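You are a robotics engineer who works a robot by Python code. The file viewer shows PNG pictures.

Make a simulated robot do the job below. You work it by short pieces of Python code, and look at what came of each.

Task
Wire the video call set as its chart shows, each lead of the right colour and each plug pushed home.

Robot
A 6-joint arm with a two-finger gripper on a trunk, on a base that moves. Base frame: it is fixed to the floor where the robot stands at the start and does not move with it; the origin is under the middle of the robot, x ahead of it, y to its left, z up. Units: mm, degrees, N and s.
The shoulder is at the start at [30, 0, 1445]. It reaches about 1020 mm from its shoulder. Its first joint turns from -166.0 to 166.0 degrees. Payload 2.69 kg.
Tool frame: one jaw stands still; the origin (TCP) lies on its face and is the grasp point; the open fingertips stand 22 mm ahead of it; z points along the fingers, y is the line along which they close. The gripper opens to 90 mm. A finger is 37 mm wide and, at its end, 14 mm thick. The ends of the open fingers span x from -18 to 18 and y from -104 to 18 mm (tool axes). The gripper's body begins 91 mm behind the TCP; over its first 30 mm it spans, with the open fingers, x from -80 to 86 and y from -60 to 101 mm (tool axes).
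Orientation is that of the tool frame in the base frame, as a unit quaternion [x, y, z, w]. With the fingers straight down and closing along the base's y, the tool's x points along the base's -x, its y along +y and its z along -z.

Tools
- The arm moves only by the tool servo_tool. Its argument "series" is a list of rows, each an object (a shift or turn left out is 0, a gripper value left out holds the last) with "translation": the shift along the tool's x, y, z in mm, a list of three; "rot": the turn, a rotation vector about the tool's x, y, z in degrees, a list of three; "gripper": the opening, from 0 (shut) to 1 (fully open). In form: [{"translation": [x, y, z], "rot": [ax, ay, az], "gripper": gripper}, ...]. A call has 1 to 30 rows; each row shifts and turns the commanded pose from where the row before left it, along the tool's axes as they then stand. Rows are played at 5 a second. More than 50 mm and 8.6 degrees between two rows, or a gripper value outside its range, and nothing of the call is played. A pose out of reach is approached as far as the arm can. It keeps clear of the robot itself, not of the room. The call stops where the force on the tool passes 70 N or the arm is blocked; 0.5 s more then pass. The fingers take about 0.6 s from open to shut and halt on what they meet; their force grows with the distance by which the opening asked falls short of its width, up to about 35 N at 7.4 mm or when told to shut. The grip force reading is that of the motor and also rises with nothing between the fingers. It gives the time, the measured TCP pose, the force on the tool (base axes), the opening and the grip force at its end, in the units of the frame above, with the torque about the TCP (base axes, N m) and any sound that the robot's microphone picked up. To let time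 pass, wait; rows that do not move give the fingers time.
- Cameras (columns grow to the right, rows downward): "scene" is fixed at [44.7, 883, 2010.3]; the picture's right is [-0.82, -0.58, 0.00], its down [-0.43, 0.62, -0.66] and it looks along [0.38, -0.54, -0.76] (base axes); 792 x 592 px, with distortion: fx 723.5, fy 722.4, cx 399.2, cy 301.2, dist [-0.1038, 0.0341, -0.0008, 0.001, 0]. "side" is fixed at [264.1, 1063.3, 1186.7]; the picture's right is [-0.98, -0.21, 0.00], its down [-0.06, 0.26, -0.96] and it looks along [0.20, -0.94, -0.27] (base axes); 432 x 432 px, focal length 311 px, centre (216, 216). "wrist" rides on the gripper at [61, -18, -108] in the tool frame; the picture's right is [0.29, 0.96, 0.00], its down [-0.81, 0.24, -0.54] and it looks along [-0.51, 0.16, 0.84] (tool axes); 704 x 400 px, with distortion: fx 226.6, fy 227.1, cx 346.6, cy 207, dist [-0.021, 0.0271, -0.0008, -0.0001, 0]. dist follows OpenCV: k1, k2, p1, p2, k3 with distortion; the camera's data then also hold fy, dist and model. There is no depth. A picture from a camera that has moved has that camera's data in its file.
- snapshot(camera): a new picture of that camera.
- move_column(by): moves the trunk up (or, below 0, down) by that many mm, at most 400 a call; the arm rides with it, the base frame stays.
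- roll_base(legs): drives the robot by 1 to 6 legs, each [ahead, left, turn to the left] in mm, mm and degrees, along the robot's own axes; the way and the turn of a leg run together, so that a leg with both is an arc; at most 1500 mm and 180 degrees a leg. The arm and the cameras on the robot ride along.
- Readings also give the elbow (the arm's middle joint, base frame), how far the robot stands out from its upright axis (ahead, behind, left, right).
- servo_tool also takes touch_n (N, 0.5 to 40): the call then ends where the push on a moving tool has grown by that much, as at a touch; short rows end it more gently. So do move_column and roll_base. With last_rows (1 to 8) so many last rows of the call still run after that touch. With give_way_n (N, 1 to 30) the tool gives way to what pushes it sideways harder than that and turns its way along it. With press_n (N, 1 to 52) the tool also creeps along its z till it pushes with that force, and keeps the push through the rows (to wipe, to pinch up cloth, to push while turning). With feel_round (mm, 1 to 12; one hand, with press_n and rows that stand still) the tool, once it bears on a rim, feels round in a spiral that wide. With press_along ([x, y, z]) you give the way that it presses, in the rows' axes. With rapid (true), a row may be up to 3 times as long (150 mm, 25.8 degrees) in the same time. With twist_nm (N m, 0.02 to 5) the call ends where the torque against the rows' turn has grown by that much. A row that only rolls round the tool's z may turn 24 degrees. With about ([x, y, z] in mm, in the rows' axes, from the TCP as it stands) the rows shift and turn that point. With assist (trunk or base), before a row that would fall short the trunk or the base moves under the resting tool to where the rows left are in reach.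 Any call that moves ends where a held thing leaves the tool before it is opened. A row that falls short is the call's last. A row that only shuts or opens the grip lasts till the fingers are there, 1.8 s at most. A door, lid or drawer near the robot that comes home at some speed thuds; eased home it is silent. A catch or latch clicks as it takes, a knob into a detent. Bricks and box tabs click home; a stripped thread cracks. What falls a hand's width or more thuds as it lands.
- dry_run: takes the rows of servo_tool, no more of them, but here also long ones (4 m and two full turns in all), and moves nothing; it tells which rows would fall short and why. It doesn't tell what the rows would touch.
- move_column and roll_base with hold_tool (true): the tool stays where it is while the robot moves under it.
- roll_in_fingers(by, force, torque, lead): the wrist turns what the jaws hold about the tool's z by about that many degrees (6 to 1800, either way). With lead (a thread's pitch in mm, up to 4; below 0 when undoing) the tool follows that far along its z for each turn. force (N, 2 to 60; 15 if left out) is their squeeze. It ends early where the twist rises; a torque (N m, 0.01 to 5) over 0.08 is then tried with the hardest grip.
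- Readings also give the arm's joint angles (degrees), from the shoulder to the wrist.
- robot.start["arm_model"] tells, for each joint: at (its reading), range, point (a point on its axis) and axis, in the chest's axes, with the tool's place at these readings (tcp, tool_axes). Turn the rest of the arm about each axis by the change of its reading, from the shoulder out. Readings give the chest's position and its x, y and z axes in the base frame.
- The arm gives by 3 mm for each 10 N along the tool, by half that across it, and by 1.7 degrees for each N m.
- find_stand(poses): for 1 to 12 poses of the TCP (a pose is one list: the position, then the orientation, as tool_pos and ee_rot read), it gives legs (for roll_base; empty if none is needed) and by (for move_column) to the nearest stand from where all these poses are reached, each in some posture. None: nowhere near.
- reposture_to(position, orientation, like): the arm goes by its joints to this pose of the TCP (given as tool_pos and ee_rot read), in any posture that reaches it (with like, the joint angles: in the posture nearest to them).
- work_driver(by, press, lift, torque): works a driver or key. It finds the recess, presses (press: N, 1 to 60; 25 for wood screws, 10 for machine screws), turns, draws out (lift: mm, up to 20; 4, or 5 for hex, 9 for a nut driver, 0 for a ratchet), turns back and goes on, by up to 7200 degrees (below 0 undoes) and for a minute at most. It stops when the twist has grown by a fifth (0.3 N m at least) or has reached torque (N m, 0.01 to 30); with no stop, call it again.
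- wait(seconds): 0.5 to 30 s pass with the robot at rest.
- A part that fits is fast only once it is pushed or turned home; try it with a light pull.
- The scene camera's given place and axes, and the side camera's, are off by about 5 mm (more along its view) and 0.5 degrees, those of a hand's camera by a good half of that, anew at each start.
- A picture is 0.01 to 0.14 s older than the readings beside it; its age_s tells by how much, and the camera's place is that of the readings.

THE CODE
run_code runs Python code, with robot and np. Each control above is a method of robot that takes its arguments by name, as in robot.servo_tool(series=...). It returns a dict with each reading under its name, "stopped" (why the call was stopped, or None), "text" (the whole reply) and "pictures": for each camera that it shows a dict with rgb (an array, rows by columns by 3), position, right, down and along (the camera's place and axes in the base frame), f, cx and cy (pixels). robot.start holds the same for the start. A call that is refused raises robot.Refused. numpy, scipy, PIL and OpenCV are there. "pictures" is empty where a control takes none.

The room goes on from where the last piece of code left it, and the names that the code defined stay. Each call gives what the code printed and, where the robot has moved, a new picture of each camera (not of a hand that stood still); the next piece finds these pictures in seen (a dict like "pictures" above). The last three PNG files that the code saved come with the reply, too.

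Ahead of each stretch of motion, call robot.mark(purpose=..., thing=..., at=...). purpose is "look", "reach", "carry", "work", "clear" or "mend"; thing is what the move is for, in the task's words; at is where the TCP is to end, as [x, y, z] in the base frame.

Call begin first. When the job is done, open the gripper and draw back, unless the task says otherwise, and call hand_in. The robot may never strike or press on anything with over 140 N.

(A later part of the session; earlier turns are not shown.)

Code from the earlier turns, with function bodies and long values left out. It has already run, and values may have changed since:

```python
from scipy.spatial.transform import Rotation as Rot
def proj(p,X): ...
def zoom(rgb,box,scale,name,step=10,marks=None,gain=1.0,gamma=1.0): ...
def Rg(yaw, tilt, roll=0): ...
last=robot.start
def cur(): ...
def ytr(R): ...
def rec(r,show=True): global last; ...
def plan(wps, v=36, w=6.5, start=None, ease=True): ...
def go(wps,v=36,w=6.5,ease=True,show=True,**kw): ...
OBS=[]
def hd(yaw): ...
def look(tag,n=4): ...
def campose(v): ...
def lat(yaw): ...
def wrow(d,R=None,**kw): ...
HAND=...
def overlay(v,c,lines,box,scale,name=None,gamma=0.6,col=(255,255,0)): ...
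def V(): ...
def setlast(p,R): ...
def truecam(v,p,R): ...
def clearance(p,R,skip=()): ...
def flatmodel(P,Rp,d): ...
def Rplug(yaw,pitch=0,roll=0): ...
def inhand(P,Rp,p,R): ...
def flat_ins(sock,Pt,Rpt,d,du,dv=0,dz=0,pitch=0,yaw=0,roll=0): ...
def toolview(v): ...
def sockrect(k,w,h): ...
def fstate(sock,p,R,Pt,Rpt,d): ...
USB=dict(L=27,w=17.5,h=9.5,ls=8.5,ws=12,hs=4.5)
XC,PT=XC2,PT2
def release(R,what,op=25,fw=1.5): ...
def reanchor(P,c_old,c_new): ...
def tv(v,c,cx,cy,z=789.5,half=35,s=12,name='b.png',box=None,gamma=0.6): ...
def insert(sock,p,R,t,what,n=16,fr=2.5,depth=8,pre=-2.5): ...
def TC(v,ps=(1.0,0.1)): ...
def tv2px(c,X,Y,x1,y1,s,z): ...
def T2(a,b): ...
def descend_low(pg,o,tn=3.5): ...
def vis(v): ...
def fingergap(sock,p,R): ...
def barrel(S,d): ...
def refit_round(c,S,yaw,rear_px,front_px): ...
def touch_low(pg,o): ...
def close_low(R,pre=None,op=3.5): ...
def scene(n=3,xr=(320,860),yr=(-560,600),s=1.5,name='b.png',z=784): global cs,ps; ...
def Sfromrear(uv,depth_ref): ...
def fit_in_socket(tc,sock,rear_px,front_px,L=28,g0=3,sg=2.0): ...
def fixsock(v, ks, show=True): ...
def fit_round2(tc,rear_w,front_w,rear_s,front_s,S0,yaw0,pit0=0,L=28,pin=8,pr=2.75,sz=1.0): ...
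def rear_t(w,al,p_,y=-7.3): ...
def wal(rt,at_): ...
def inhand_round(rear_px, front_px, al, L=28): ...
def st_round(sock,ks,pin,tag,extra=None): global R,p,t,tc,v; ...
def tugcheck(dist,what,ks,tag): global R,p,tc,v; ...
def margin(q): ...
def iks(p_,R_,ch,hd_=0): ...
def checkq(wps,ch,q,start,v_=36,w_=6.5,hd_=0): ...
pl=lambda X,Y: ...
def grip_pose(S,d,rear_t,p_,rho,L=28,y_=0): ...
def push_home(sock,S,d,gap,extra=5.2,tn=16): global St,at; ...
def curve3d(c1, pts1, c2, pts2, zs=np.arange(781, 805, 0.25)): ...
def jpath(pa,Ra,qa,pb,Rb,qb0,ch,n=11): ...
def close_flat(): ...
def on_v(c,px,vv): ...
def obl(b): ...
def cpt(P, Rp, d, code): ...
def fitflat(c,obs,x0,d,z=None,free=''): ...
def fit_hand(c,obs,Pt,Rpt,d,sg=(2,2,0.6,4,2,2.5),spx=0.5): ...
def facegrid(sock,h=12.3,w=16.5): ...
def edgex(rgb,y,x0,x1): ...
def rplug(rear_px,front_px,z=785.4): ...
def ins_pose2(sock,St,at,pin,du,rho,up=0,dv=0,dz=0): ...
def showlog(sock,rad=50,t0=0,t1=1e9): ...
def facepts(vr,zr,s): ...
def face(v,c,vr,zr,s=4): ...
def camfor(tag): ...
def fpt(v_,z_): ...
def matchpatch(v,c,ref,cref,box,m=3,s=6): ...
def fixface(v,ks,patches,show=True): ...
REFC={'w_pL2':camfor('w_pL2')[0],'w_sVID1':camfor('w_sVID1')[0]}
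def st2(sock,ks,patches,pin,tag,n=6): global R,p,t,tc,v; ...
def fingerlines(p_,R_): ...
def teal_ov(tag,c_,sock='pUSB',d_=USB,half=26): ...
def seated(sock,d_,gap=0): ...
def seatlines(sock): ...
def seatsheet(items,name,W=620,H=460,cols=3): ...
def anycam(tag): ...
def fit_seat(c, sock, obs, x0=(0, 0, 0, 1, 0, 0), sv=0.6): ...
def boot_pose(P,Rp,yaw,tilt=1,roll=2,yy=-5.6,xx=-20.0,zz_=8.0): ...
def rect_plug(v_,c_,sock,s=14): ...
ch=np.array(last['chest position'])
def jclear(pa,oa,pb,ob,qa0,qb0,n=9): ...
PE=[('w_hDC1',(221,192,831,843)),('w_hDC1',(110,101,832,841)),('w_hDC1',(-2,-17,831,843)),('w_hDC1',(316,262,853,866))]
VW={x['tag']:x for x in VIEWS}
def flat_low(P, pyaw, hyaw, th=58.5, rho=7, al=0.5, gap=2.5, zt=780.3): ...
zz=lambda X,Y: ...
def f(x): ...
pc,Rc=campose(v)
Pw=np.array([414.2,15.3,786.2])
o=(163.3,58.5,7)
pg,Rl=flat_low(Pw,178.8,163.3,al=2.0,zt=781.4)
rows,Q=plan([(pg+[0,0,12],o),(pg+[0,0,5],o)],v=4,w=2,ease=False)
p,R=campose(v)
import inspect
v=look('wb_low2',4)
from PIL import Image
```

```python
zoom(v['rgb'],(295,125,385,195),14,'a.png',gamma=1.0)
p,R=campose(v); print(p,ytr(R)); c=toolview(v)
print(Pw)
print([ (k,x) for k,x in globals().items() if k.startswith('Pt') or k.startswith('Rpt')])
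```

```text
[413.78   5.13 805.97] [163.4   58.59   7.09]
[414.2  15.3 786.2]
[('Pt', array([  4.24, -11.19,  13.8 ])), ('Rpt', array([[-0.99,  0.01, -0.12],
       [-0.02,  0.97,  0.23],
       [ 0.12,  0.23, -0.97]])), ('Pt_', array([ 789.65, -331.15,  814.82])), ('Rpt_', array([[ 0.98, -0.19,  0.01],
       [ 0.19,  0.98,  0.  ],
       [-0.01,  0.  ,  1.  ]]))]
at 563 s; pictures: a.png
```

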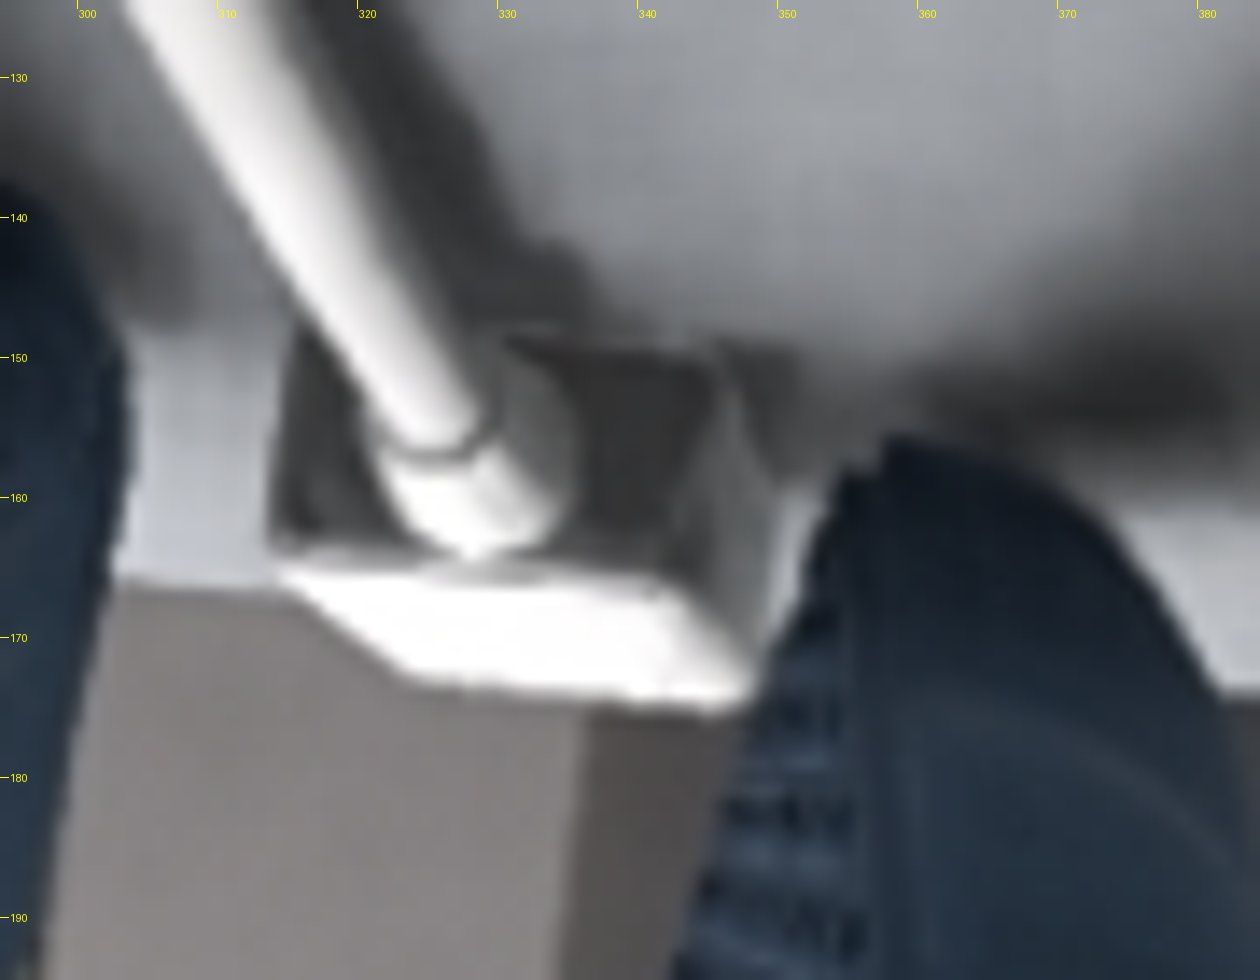

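```python
setlast(p,R)
robot.mark(purpose='reach',thing='loose white USB plug',at=(p+1.2*hd(163.4)+[0,0,-3]).tolist())
rows=[wrow(1.3*hd(163.4)+[0,0,-0.8],R,gripper=21/90),wrow([0,0,-1.6],R),wrow([0,0,-0.6],R),{'gripper':8/90},{},{}]
r=rec(robot.servo_tool(series=rows))
v=look('wb_closed',4); p,R=campose(v); print(p,ytr(R))
zoom(v['rgb'],(295,125,385,195),14,'a.png',gamma=1.0)
```

```text
t 564.6 pos [412.9, 7.0, 804.7] ytr [163.2   58.61   6.83] F [1.2, -1.1, 3.6] T [-0.04, 0.09, -0.01] w 15.9 ff 30.3 stop None
   q [-7.1, 59.7, 0.0, 108.2, -162.1, -70.2, 12.2]
   > mean force: [0.97, -1.31, 3.76]
   > joints allow a turn about the tool's z of: [160.0, -180.0]
[411.97   5.85 803.93] [163.11  58.6    6.9 ]
at 565 s; pictures: scene, wrist, side, a.png
```

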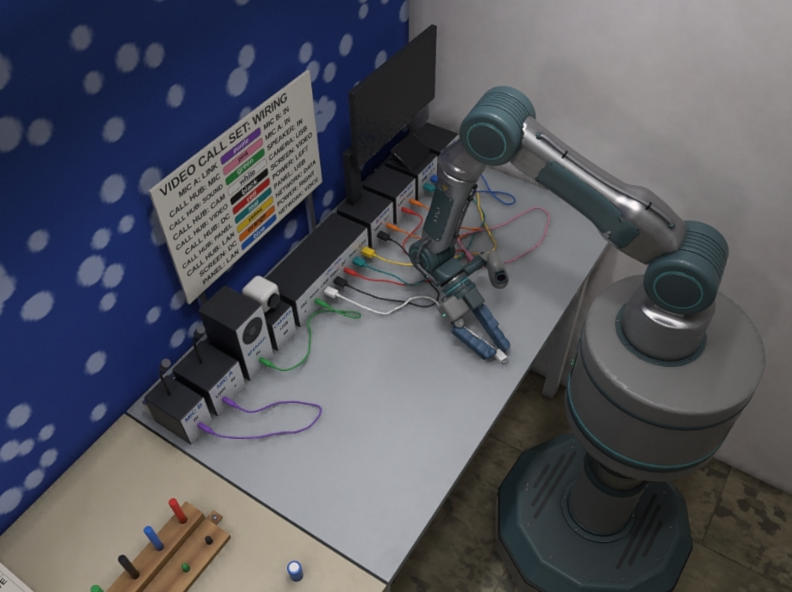

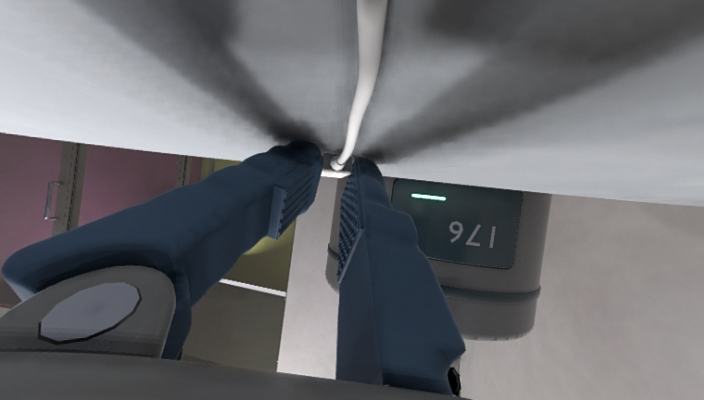

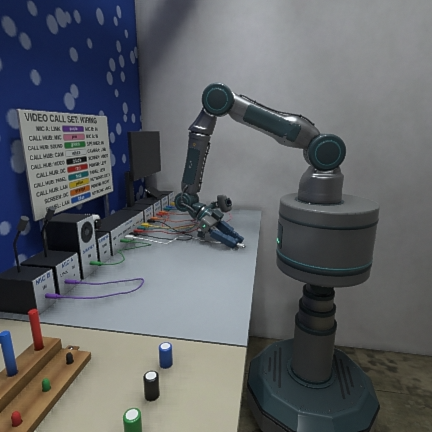

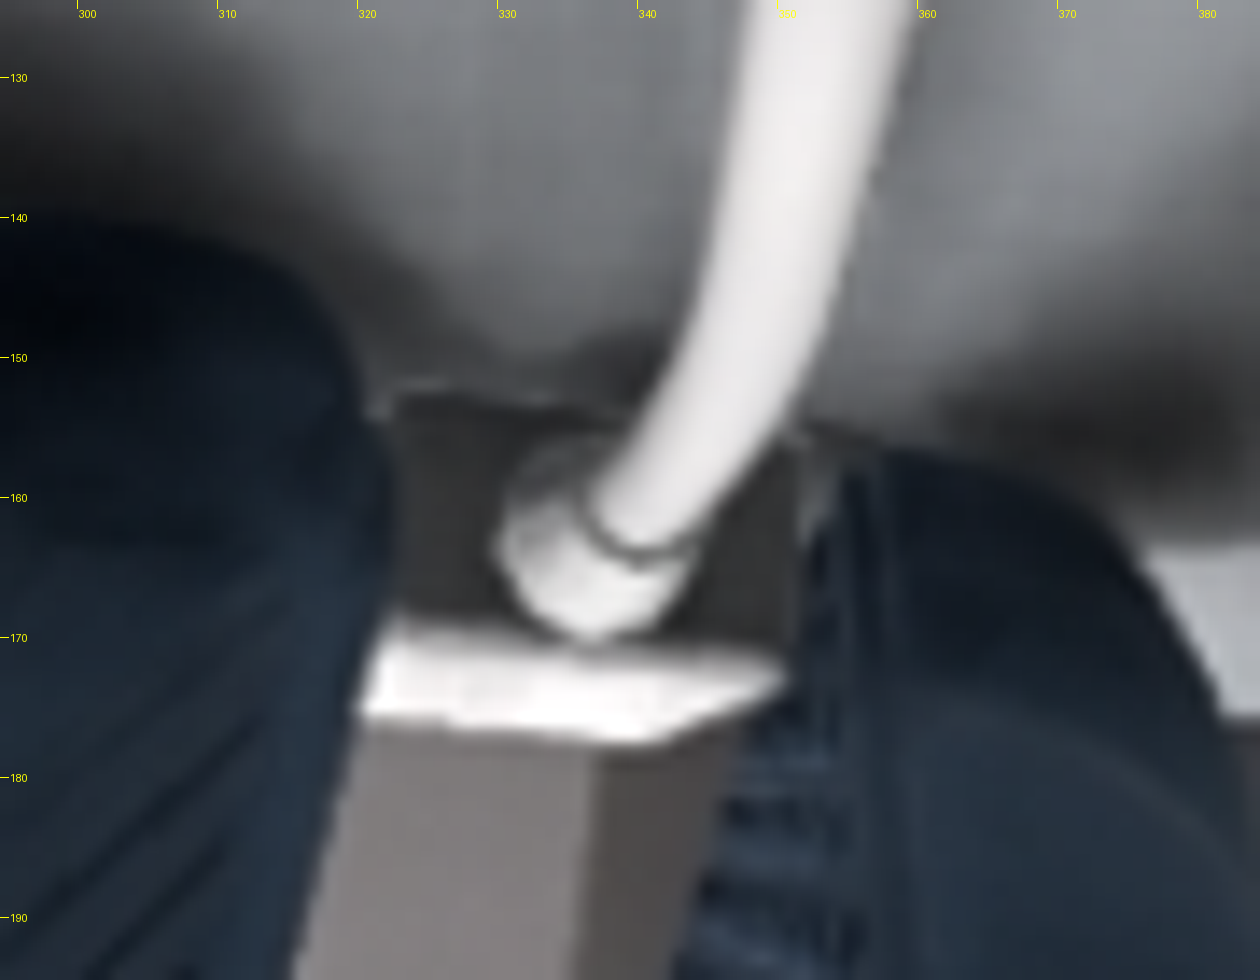

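```python
c=toolview(v); cw=truecam(v,p,R)
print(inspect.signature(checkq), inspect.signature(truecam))
# initial: plug square with hand, on the table
Fp=p+R@np.array(HAND['F+']); print('F+',Fp)
P0=Fp-8*hd(163.1)-8.5*lat(163.1); P0[2]=780.3+4.75
obs=[(('b',0,-1,-1),(322.0,152.4)),(('b',0,1,-1),(352.2,155.6)),(('b',0,1,1),(351.0,172.0)),(('b',1,1,1),(341.0,177.8))]
Pt=R.T@(P0-p); Rpt=R.T@Rplug(163.1)
print(Pt,[proj(c,cpt(Pt,Rpt,USB,o[0])).round(1) for o in obs])
Pt,Rpt=fit_hand(c,obs,Pt,Rpt,USB,sg=(2,1,1.5,3,3,3))
print(Pt,Rpt[:,0],wal(Pt,Rpt[:,0]), p+R@Pt, Rot.from_matrix(R@Rpt).as_euler('ZYX',degrees=True))
overlay(v,c,flatmodel(Pt,Rpt,USB),(295,125,385,195),14,'a.png',gamma=1.0,col=(255,0,0))
scene(4,(370,520),(-60,90),6)
```

```text
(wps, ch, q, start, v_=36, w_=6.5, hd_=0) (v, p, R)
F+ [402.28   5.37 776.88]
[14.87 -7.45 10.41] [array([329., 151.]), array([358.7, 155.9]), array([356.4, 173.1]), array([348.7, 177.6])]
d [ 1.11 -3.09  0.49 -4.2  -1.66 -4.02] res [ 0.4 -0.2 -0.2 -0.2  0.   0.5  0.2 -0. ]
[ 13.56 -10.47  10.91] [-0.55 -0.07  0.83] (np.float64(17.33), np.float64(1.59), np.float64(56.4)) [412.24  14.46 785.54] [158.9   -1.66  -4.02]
at 565 s; pictures: a.png, b.png
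```

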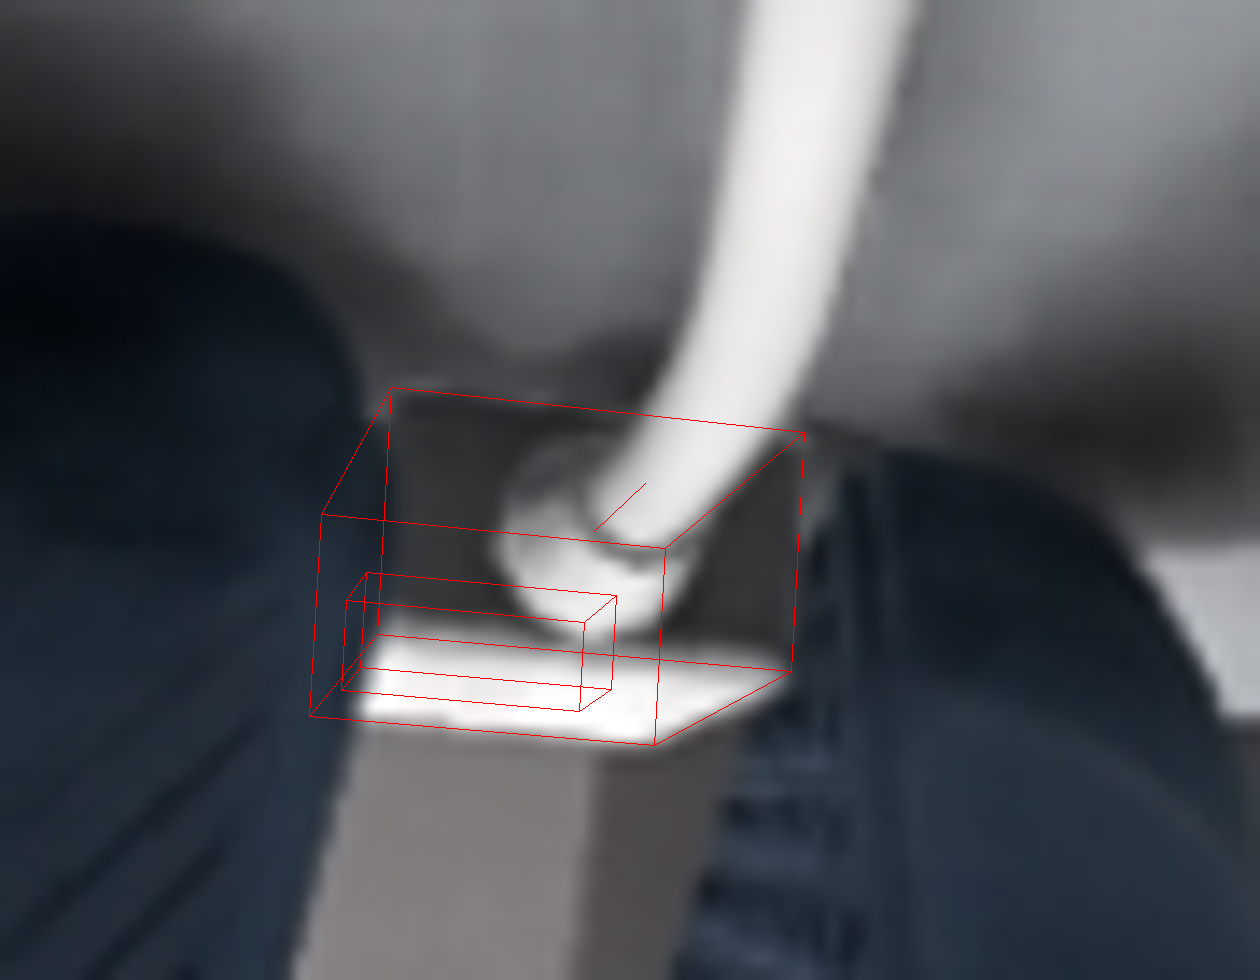

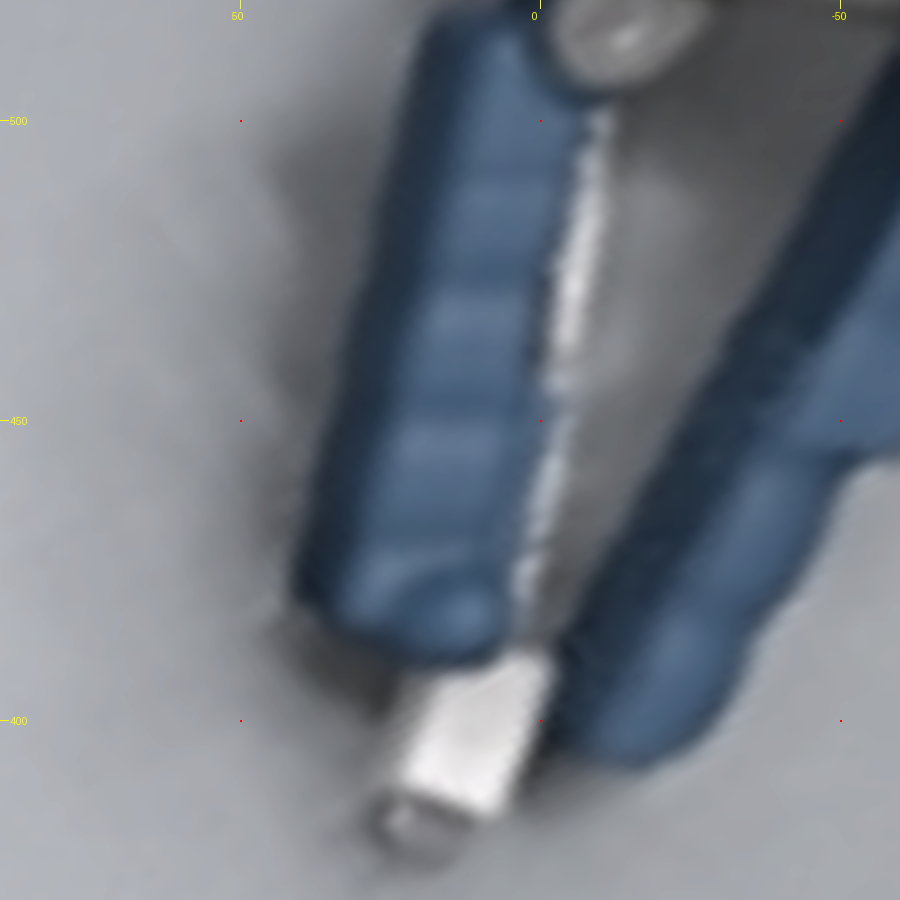

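```python
pi_,oi=flat_ins('cam',Pt,Rpt,USB,-14); print(pi_,oi)
pf,of=flat_ins('cam',Pt,Rpt,USB,8.5); print(pf,of,fingergap('cam',pf,Rg(*of)),clearance(pf,Rg(*of)))
wps=[(p+[0,0,18],None),((470,40,860),(135,58,6)),((580,140,862),(85,58,6)),((690,225,850),(30,57,4)),(pi_,oi)]
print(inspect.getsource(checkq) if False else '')
out=checkq(wps,ch,np.array(last['joints']) if 'joints' in last else [-7.1,59.7,0,108.2,-162.1,-70.2,12.2],(p,R))
print(out)
```

```text
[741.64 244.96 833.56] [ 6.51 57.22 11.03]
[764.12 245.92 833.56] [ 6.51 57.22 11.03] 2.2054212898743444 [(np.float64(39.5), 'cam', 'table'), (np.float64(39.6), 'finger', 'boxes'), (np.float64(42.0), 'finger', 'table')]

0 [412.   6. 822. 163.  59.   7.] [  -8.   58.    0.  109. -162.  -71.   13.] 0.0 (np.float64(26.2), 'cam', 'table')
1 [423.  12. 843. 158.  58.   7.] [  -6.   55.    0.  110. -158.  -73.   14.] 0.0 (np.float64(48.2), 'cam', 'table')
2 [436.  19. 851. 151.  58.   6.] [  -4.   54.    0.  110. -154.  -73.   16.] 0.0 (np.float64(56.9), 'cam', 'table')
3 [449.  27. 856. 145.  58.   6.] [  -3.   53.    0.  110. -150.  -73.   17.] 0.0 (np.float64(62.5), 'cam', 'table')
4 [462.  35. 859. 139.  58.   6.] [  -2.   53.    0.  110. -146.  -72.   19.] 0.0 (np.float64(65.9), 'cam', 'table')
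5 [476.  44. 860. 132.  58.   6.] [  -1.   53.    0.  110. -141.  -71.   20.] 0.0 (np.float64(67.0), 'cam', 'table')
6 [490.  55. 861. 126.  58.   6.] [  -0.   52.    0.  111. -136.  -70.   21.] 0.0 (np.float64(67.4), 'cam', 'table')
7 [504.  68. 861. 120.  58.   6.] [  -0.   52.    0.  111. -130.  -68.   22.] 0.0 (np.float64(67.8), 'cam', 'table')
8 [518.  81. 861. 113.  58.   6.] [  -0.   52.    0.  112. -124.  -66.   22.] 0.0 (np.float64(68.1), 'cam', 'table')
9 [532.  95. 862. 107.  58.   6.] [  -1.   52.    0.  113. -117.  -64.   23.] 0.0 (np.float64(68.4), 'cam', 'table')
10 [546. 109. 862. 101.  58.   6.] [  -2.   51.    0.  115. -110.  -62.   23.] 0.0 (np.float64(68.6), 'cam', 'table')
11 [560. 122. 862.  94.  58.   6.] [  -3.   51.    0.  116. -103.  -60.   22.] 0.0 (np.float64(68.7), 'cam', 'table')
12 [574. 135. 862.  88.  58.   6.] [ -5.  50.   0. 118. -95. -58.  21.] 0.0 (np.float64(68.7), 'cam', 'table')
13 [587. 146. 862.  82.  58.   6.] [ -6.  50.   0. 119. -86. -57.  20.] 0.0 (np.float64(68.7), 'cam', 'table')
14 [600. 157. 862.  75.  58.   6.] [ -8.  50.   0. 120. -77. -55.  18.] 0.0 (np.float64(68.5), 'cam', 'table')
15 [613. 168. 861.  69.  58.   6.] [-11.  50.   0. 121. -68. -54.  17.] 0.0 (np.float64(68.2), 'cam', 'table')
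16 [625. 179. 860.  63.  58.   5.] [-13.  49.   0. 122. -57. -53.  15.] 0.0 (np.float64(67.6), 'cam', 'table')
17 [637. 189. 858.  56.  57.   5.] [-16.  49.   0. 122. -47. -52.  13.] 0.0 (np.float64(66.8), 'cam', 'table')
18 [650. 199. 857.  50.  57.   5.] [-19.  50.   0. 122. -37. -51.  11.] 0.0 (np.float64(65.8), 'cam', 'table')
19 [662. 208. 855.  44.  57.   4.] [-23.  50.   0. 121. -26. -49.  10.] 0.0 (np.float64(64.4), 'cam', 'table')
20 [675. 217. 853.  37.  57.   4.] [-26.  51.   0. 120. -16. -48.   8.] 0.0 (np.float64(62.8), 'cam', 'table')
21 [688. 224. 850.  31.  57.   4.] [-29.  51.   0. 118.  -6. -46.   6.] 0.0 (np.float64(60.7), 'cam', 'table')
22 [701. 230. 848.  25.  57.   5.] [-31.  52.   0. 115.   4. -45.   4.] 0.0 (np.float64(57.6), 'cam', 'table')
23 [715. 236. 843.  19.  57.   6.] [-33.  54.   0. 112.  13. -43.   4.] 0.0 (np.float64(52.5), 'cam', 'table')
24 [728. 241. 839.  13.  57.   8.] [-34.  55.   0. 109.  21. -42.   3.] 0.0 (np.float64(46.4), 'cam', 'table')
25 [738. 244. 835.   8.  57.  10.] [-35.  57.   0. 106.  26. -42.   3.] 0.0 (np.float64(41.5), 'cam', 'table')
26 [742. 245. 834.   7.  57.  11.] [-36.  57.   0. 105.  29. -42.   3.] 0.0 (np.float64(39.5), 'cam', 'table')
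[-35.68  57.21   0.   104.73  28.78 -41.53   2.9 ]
at 565 s; pictures: none, as the robot has not moved
```

```python
pi_,oi=flat_ins('cam',Pt,Rpt,USB,-24,dz=9)
wps=[(p+[0,0,18],None),((470,40,860),(135,58,6)),((580,140,862),(85,58,6)),((680,222,853),(32,57,6)),(pi_,oi)]
setlast(p,R); robot.mark(purpose='carry',thing='white USB plug to CAMERA USB',at=pi_.tolist())
r=go(wps)
v=look('wb_front',4)
zoom(v['rgb'],(295,115,385,195),12,'a.png',gamma=1.0)
```

```text
t 570.4 pos [730.4, 245.4, 840.6] ytr [ 6.49 57.46 10.87] F [-0.4, -0.1, 0.1] T [0.01, -0.02, -0.01] w 15.9 ff 30.0 stop None
   q [-36.0, 55.2, 0.0, 107.7, 28.4, -42.7, 3.5]
   > joints allow a turn about the tool's z of: [170.0, -170.0]
   rows 27 err [-1.25  0.87 -1.96] [-0.01  0.25 -0.16]
at 570 s; pictures: scene, wrist, side, a.png
```

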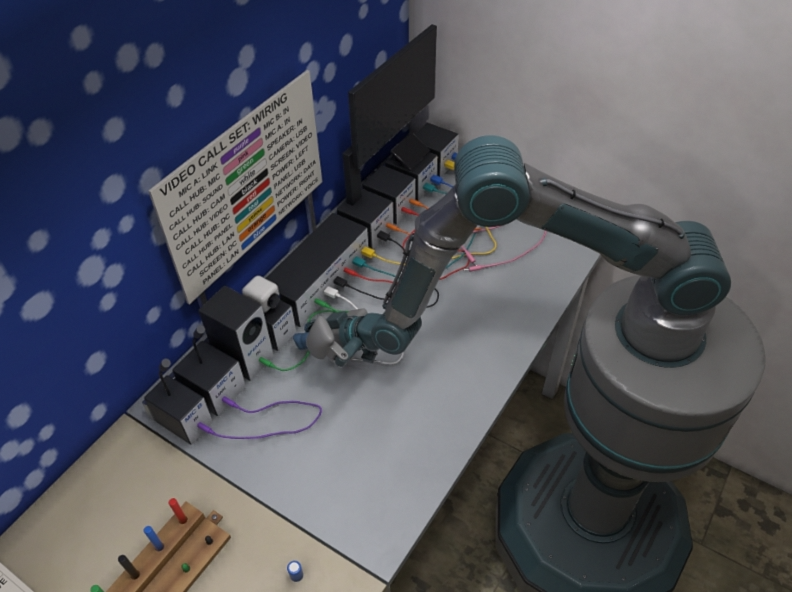

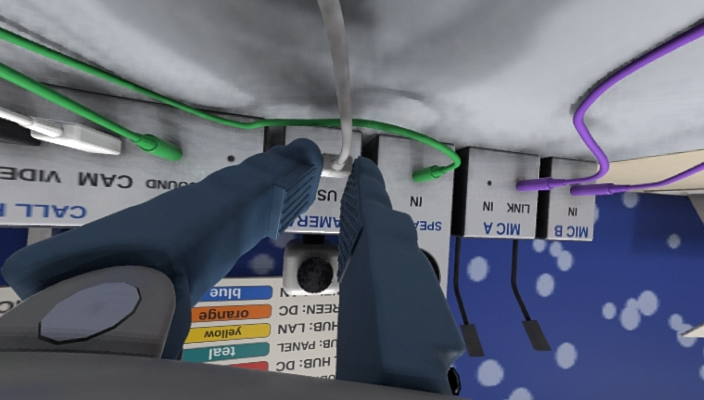

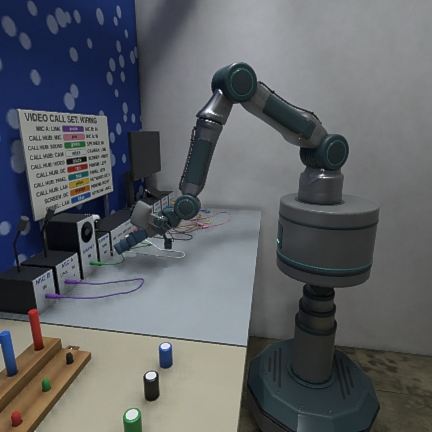

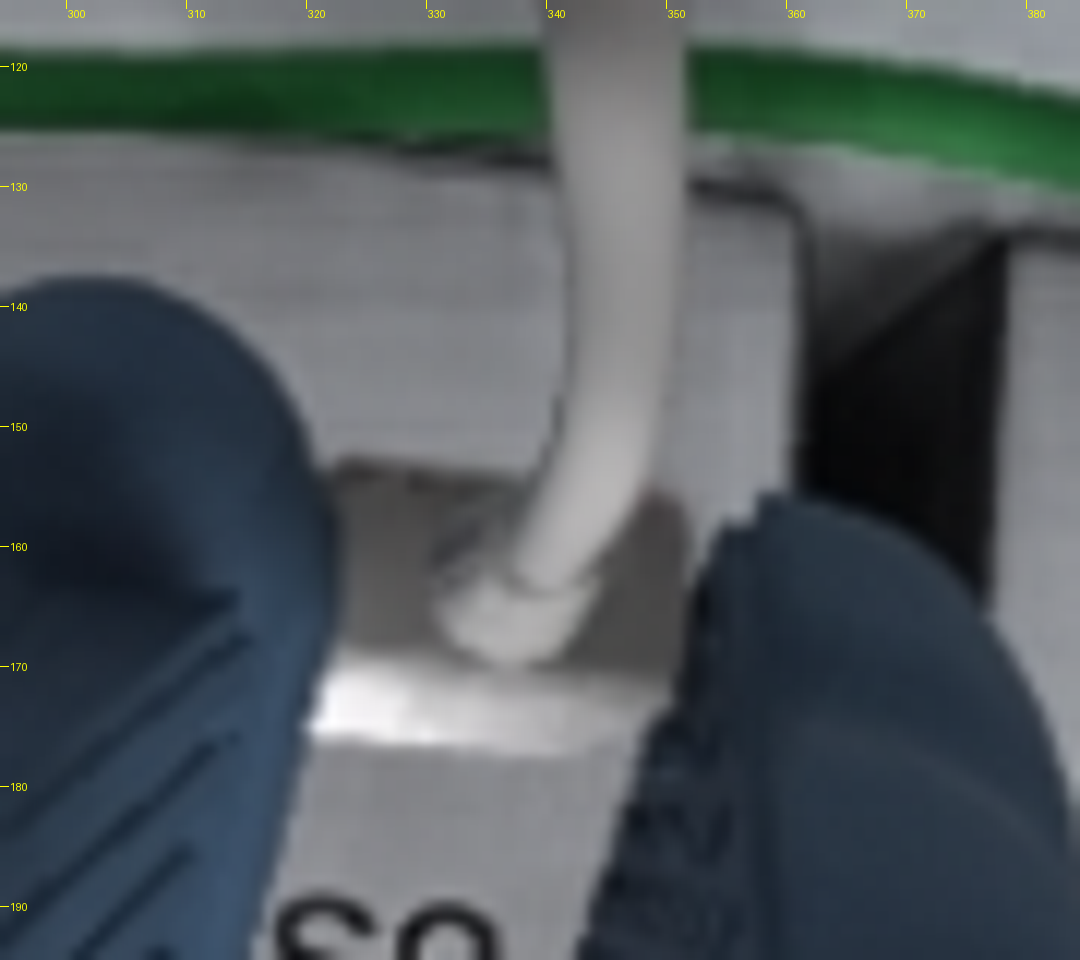

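```python
print(PE)
p,R,tc=fixface(v,['hMIC','micA'],PE)
print(campose(v)[0],ytr(campose(v)[1]))
c=toolview(v)
obs=[(('b',0,-1,-1),(322.0,152.3)),(('b',0,1,-1),(352.3,155.4)),(('b',0,1,1),(351.2,171.6)),(('b',1,1,1),(341.5,177.6))]
Pt2,Rpt2=fit_hand(c,obs,Pt,Rpt,USB,sg=(1.5,1,1,3,3,3))
print(fstate('cam',p,R,Pt,Rpt,USB),fstate('cam',p,R,Pt2,Rpt2,USB))
print(PT['cam'],[ (o[0]['tag'],o[1],np.round(o[2],1)) for o in OBS if o[1]=='cam'])
overlay(v,tc,[sockrect('cam')] if False else flatmodel(p+R@Pt2,R@Rpt2,USB),(200,100,520,260),4,'a.png',gamma=0.8,col=(255,0,0))
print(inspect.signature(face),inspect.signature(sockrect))
```

```text
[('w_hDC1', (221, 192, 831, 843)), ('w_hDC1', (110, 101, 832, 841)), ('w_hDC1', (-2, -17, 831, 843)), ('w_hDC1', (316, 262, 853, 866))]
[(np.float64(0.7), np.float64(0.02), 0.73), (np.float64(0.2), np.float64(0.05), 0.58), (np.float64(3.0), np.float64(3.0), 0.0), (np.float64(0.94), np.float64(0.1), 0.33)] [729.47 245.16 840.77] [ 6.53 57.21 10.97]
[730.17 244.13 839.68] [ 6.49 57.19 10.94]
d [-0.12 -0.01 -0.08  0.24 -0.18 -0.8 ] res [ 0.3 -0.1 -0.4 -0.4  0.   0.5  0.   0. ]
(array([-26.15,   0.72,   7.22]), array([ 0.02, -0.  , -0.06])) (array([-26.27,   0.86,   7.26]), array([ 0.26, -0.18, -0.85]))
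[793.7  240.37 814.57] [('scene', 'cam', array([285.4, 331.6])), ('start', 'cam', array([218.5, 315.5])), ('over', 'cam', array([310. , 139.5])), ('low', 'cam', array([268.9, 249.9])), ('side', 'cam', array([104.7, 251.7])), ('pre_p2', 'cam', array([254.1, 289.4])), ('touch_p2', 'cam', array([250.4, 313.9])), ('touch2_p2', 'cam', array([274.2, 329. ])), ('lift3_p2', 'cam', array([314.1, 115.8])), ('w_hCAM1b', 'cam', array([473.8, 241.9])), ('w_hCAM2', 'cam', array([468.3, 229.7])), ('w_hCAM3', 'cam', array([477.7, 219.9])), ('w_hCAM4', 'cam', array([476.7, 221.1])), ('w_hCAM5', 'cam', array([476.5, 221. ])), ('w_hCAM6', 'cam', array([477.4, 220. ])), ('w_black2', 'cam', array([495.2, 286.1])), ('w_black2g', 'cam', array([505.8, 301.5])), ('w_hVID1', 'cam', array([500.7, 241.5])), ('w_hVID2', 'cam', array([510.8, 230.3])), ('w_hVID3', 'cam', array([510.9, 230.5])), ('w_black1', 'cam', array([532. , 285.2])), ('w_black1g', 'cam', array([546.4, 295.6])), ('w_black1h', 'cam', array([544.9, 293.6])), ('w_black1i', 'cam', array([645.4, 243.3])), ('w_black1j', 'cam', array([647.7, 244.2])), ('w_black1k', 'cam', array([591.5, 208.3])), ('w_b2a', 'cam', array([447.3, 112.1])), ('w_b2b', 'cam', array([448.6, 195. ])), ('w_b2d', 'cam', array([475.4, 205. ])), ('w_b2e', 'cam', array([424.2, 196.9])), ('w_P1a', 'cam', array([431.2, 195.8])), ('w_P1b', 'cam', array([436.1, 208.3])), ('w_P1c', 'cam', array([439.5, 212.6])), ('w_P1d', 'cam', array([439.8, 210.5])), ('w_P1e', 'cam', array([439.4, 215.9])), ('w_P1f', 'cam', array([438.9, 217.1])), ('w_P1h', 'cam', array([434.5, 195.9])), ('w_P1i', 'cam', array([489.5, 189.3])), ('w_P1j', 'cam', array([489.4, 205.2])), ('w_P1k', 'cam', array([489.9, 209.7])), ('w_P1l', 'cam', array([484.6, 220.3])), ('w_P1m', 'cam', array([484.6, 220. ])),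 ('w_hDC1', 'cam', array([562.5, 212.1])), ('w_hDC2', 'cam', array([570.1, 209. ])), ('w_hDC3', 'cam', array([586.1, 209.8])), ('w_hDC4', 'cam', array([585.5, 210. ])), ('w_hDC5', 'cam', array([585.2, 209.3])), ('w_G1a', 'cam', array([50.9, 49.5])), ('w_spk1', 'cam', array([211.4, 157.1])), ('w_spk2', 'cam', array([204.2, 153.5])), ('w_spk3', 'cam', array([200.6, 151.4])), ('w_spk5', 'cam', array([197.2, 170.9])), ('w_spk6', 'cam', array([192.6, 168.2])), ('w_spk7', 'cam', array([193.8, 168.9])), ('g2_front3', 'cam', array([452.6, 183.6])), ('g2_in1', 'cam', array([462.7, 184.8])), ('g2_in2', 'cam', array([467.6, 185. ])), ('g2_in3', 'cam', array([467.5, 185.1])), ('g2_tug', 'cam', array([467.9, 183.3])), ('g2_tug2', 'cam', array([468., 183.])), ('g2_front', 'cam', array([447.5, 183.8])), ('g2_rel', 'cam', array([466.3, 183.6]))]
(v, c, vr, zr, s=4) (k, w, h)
at 570 s; pictures: a.png
```

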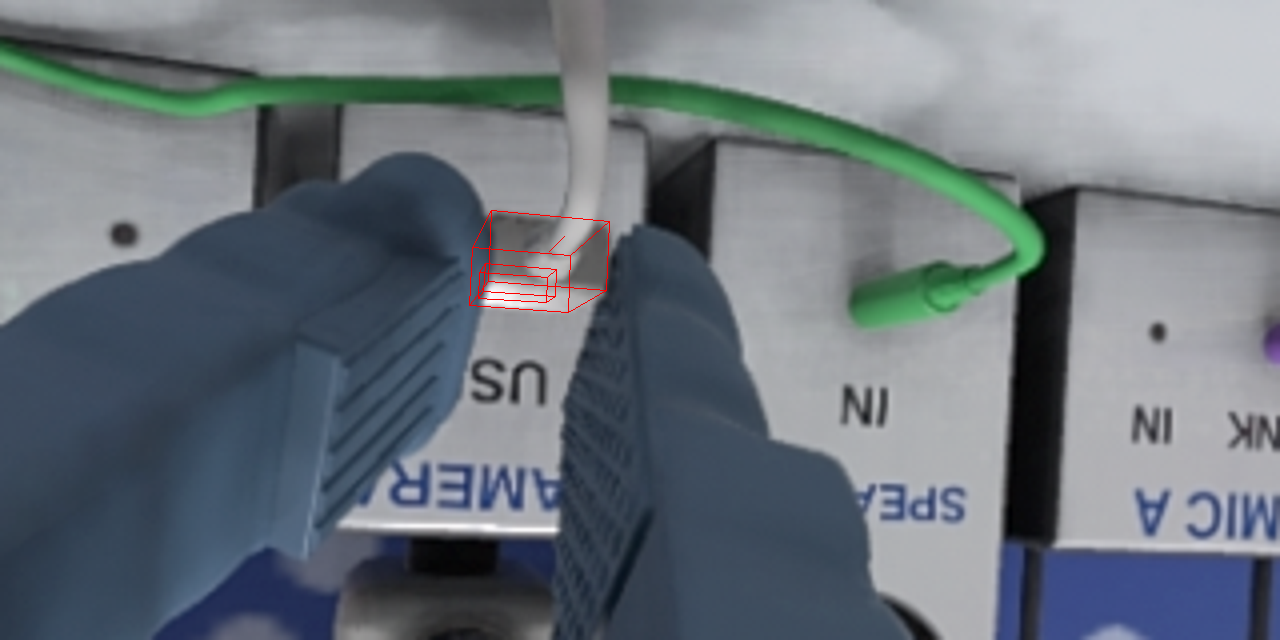

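```python
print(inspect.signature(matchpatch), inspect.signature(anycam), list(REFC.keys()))
vc=(PT['cam']-fpt(0,814.6))@V(); print(vc, fpt(vc,814.6), PT['cam'])
ims=[]
refs={}
for t,ks in [('w_spk1',['cam','hMIC','micA']),('g2_front',['cam','hMIC','micA']),('w_P1d',['cam','hMIC','micA'])]:
    try:
        p_,R_,c_=fixsock(VW[t],ks,False); refs[t]=c_
        ims.append(face(VW[t],c_,(vc+45,vc-45),(795,872),7))
    except Exception as e: print(t,e)
ims.append(face(v,tc,(vc+45,vc-45),(795,872),7))
print([type(i) for i in ims])
ims=[i if isinstance(i,Image.Image) else Image.fromarray(np.clip(i,0,255).astype(np.uint8)) for i in ims]
W,H=ims[0].size; S=Image.new('RGB',(2*W,2*H))
for i,im in enumerate(ims): S.paste(im,((i%2)*W,(i//2)*H))
S.save('a.png')
```

```text
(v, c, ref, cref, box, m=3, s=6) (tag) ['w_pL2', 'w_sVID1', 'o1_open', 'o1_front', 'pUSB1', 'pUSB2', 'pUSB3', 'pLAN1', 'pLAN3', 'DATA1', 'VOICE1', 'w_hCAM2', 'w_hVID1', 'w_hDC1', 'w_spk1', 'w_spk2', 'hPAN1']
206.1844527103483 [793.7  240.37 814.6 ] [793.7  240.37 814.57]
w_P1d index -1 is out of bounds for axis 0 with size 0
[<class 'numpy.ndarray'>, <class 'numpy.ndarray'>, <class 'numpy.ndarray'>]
at 570 s; pictures: a.png
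```

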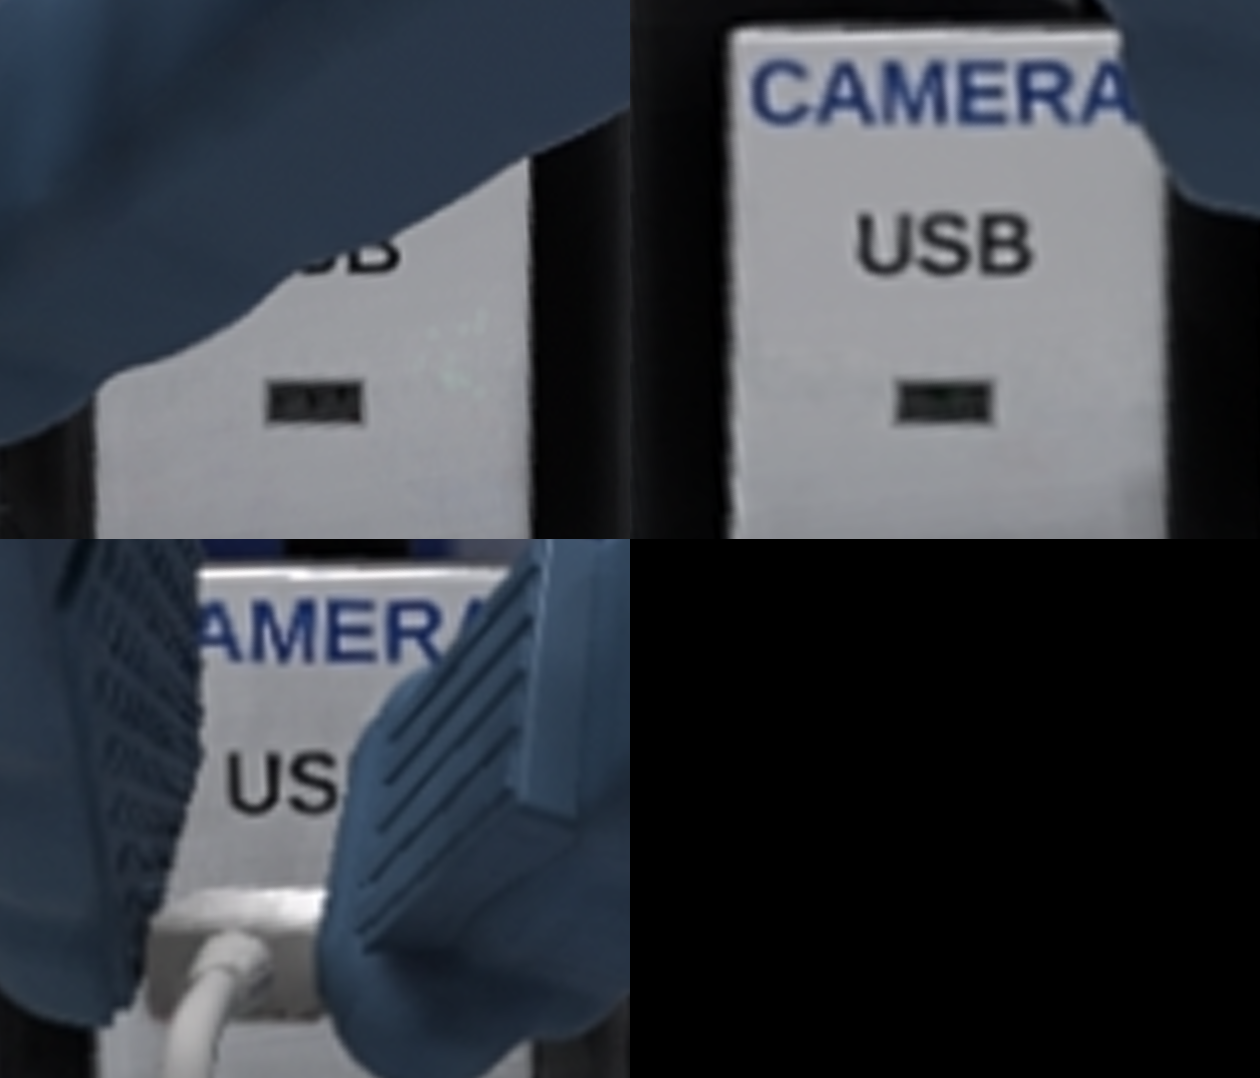

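```python
REFC['g2_front']=refs['g2_front']
PF=[('g2_front',(vc+14,vc-3,831,843)),('g2_front',(vc+12,vc-14,853,865))]
p,R,tc=fixface(v,['hMIC','micA'],PF)
Pt,Rpt=Pt2,Rpt2
print(fstate('cam',p,R,Pt,Rpt,USB))
pi_,oi=flat_ins('cam',Pt,Rpt,USB,-3.5); print(pi_,oi)
setlast(p,R); robot.mark(purpose='carry',thing='white USB plug to CAMERA USB',at=pi_.tolist())
r=go([(pi_,oi)],v=12,w=3)
v=look('wb_front2',4)
p,R,tc=fixface(v,['hMIC','micA'],PF); print(fstate('cam',p,R,Pt,Rpt,USB))
zoom(v['rgb'],(295,125,385,205),12,'a.png',gamma=1.0)
```

```text
[(np.float64(0.04), np.float64(-0.0), 0.97), (np.float64(0.04), np.float64(0.02), 0.95)] [729.58 245.02 840.75] [ 6.57 57.21 10.98]
(array([-26.16,   0.74,   7.23]), array([ 0.3 , -0.18, -0.84]))
[752.35 245.17 833.73] [ 6.24 57.08 11.83]
t 571.8 pos [752.6, 246.4, 834.0] ytr [ 5.92 57.   11.84] F [0.2, -0.4, 0.1] T [0.01, 0.01, -0.01] w 15.9 ff 30.0 stop None
   q [-34.5, 57.1, 0.0, 103.9, 27.5, -40.6, 4.0]
   > joints allow a turn about the tool's z of: [170.0, -170.0]
   rows 4 err [0.25 1.23 0.27] [-0.32 -0.09  0.01]
[(np.float64(0.33), np.float64(-0.71), 0.72), (np.float64(0.02), np.float64(-0.54), 0.81)] [750.16 245.26 832.98] [ 5.85 57.11 12.28]
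(array([-5.73,  0.07, -0.81]), array([-0.4 ,  0.01,  0.44]))
at 572 s; pictures: scene, wrist, side, a.png
```

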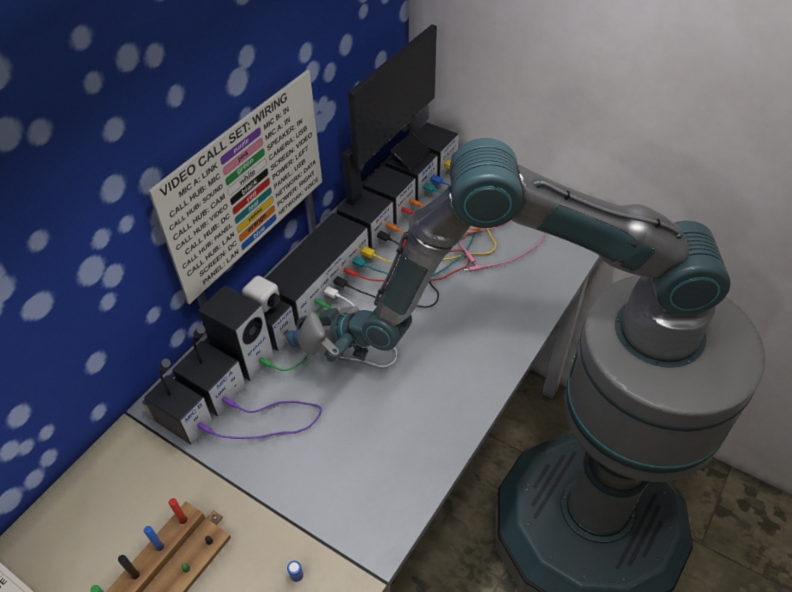

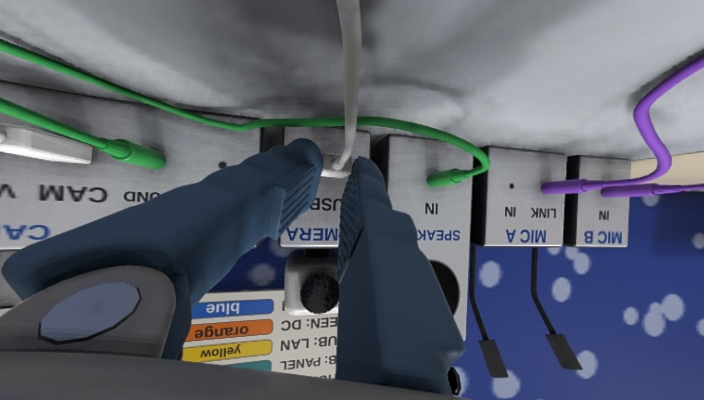

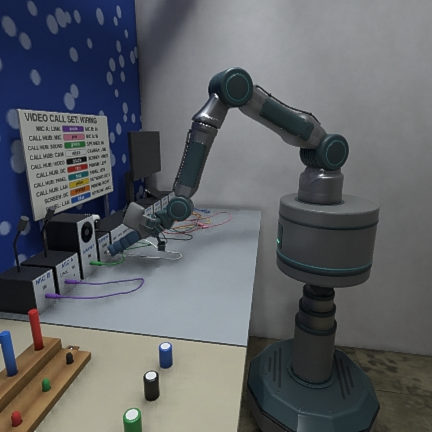

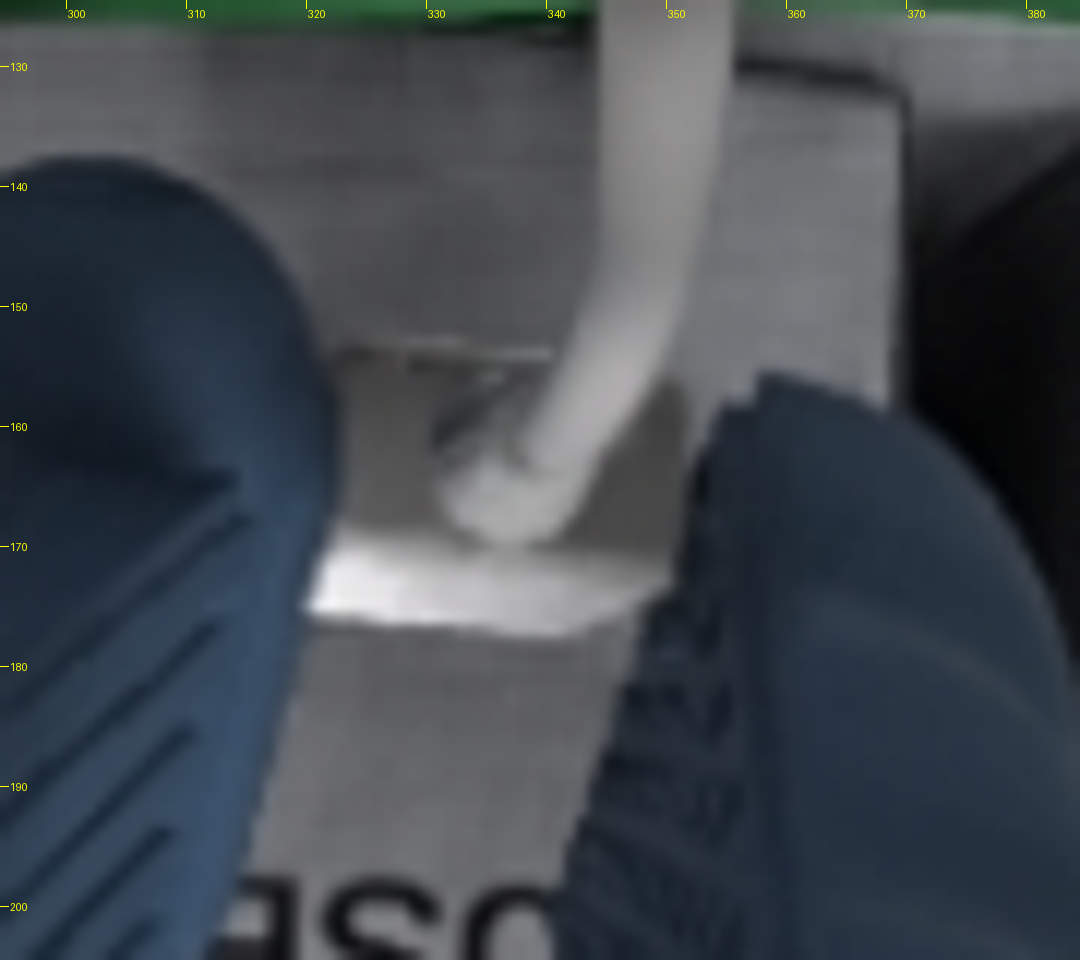

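```python
OBS[:]=[o for o in OBS if not (o[0] is v)]
PF2=[('g2_front',(vc+8,vc-10,831,843)),('g2_front',(vc+5,vc-18,853,865)),('g2_front',(127,108,832,842))]
p,R,tc=fixface(v,['micA'],PF2); print(fstate('cam',p,R,Pt,Rpt,USB)); print(campose(v)[0],ytr(campose(v)[1]))
ims=[face(VW['g2_front'],REFC['g2_front'],(vc+90,vc-110),(795,872),6),face(v,tc,(vc+90,vc-110),(795,872),6)]
Image.fromarray(np.clip(np.vstack(ims),0,255).astype(np.uint8)).save('a.png')
```

```text
[(np.float64(0.07), np.float64(-0.05), 0.93), (np.float64(-0.05), np.float64(0.04), 0.96), (np.float64(-3.0), np.float64(-1.77), 0.52)] [750.86 244.94 833.62] [ 6.04 57.07 11.98]
(array([-5.03, -0.24, -0.15]), array([-0.19,  0.03,  0.15]))
[752.13 245.01 832.97] [ 6.   57.06 11.99]
at 572 s; pictures: a.png
```

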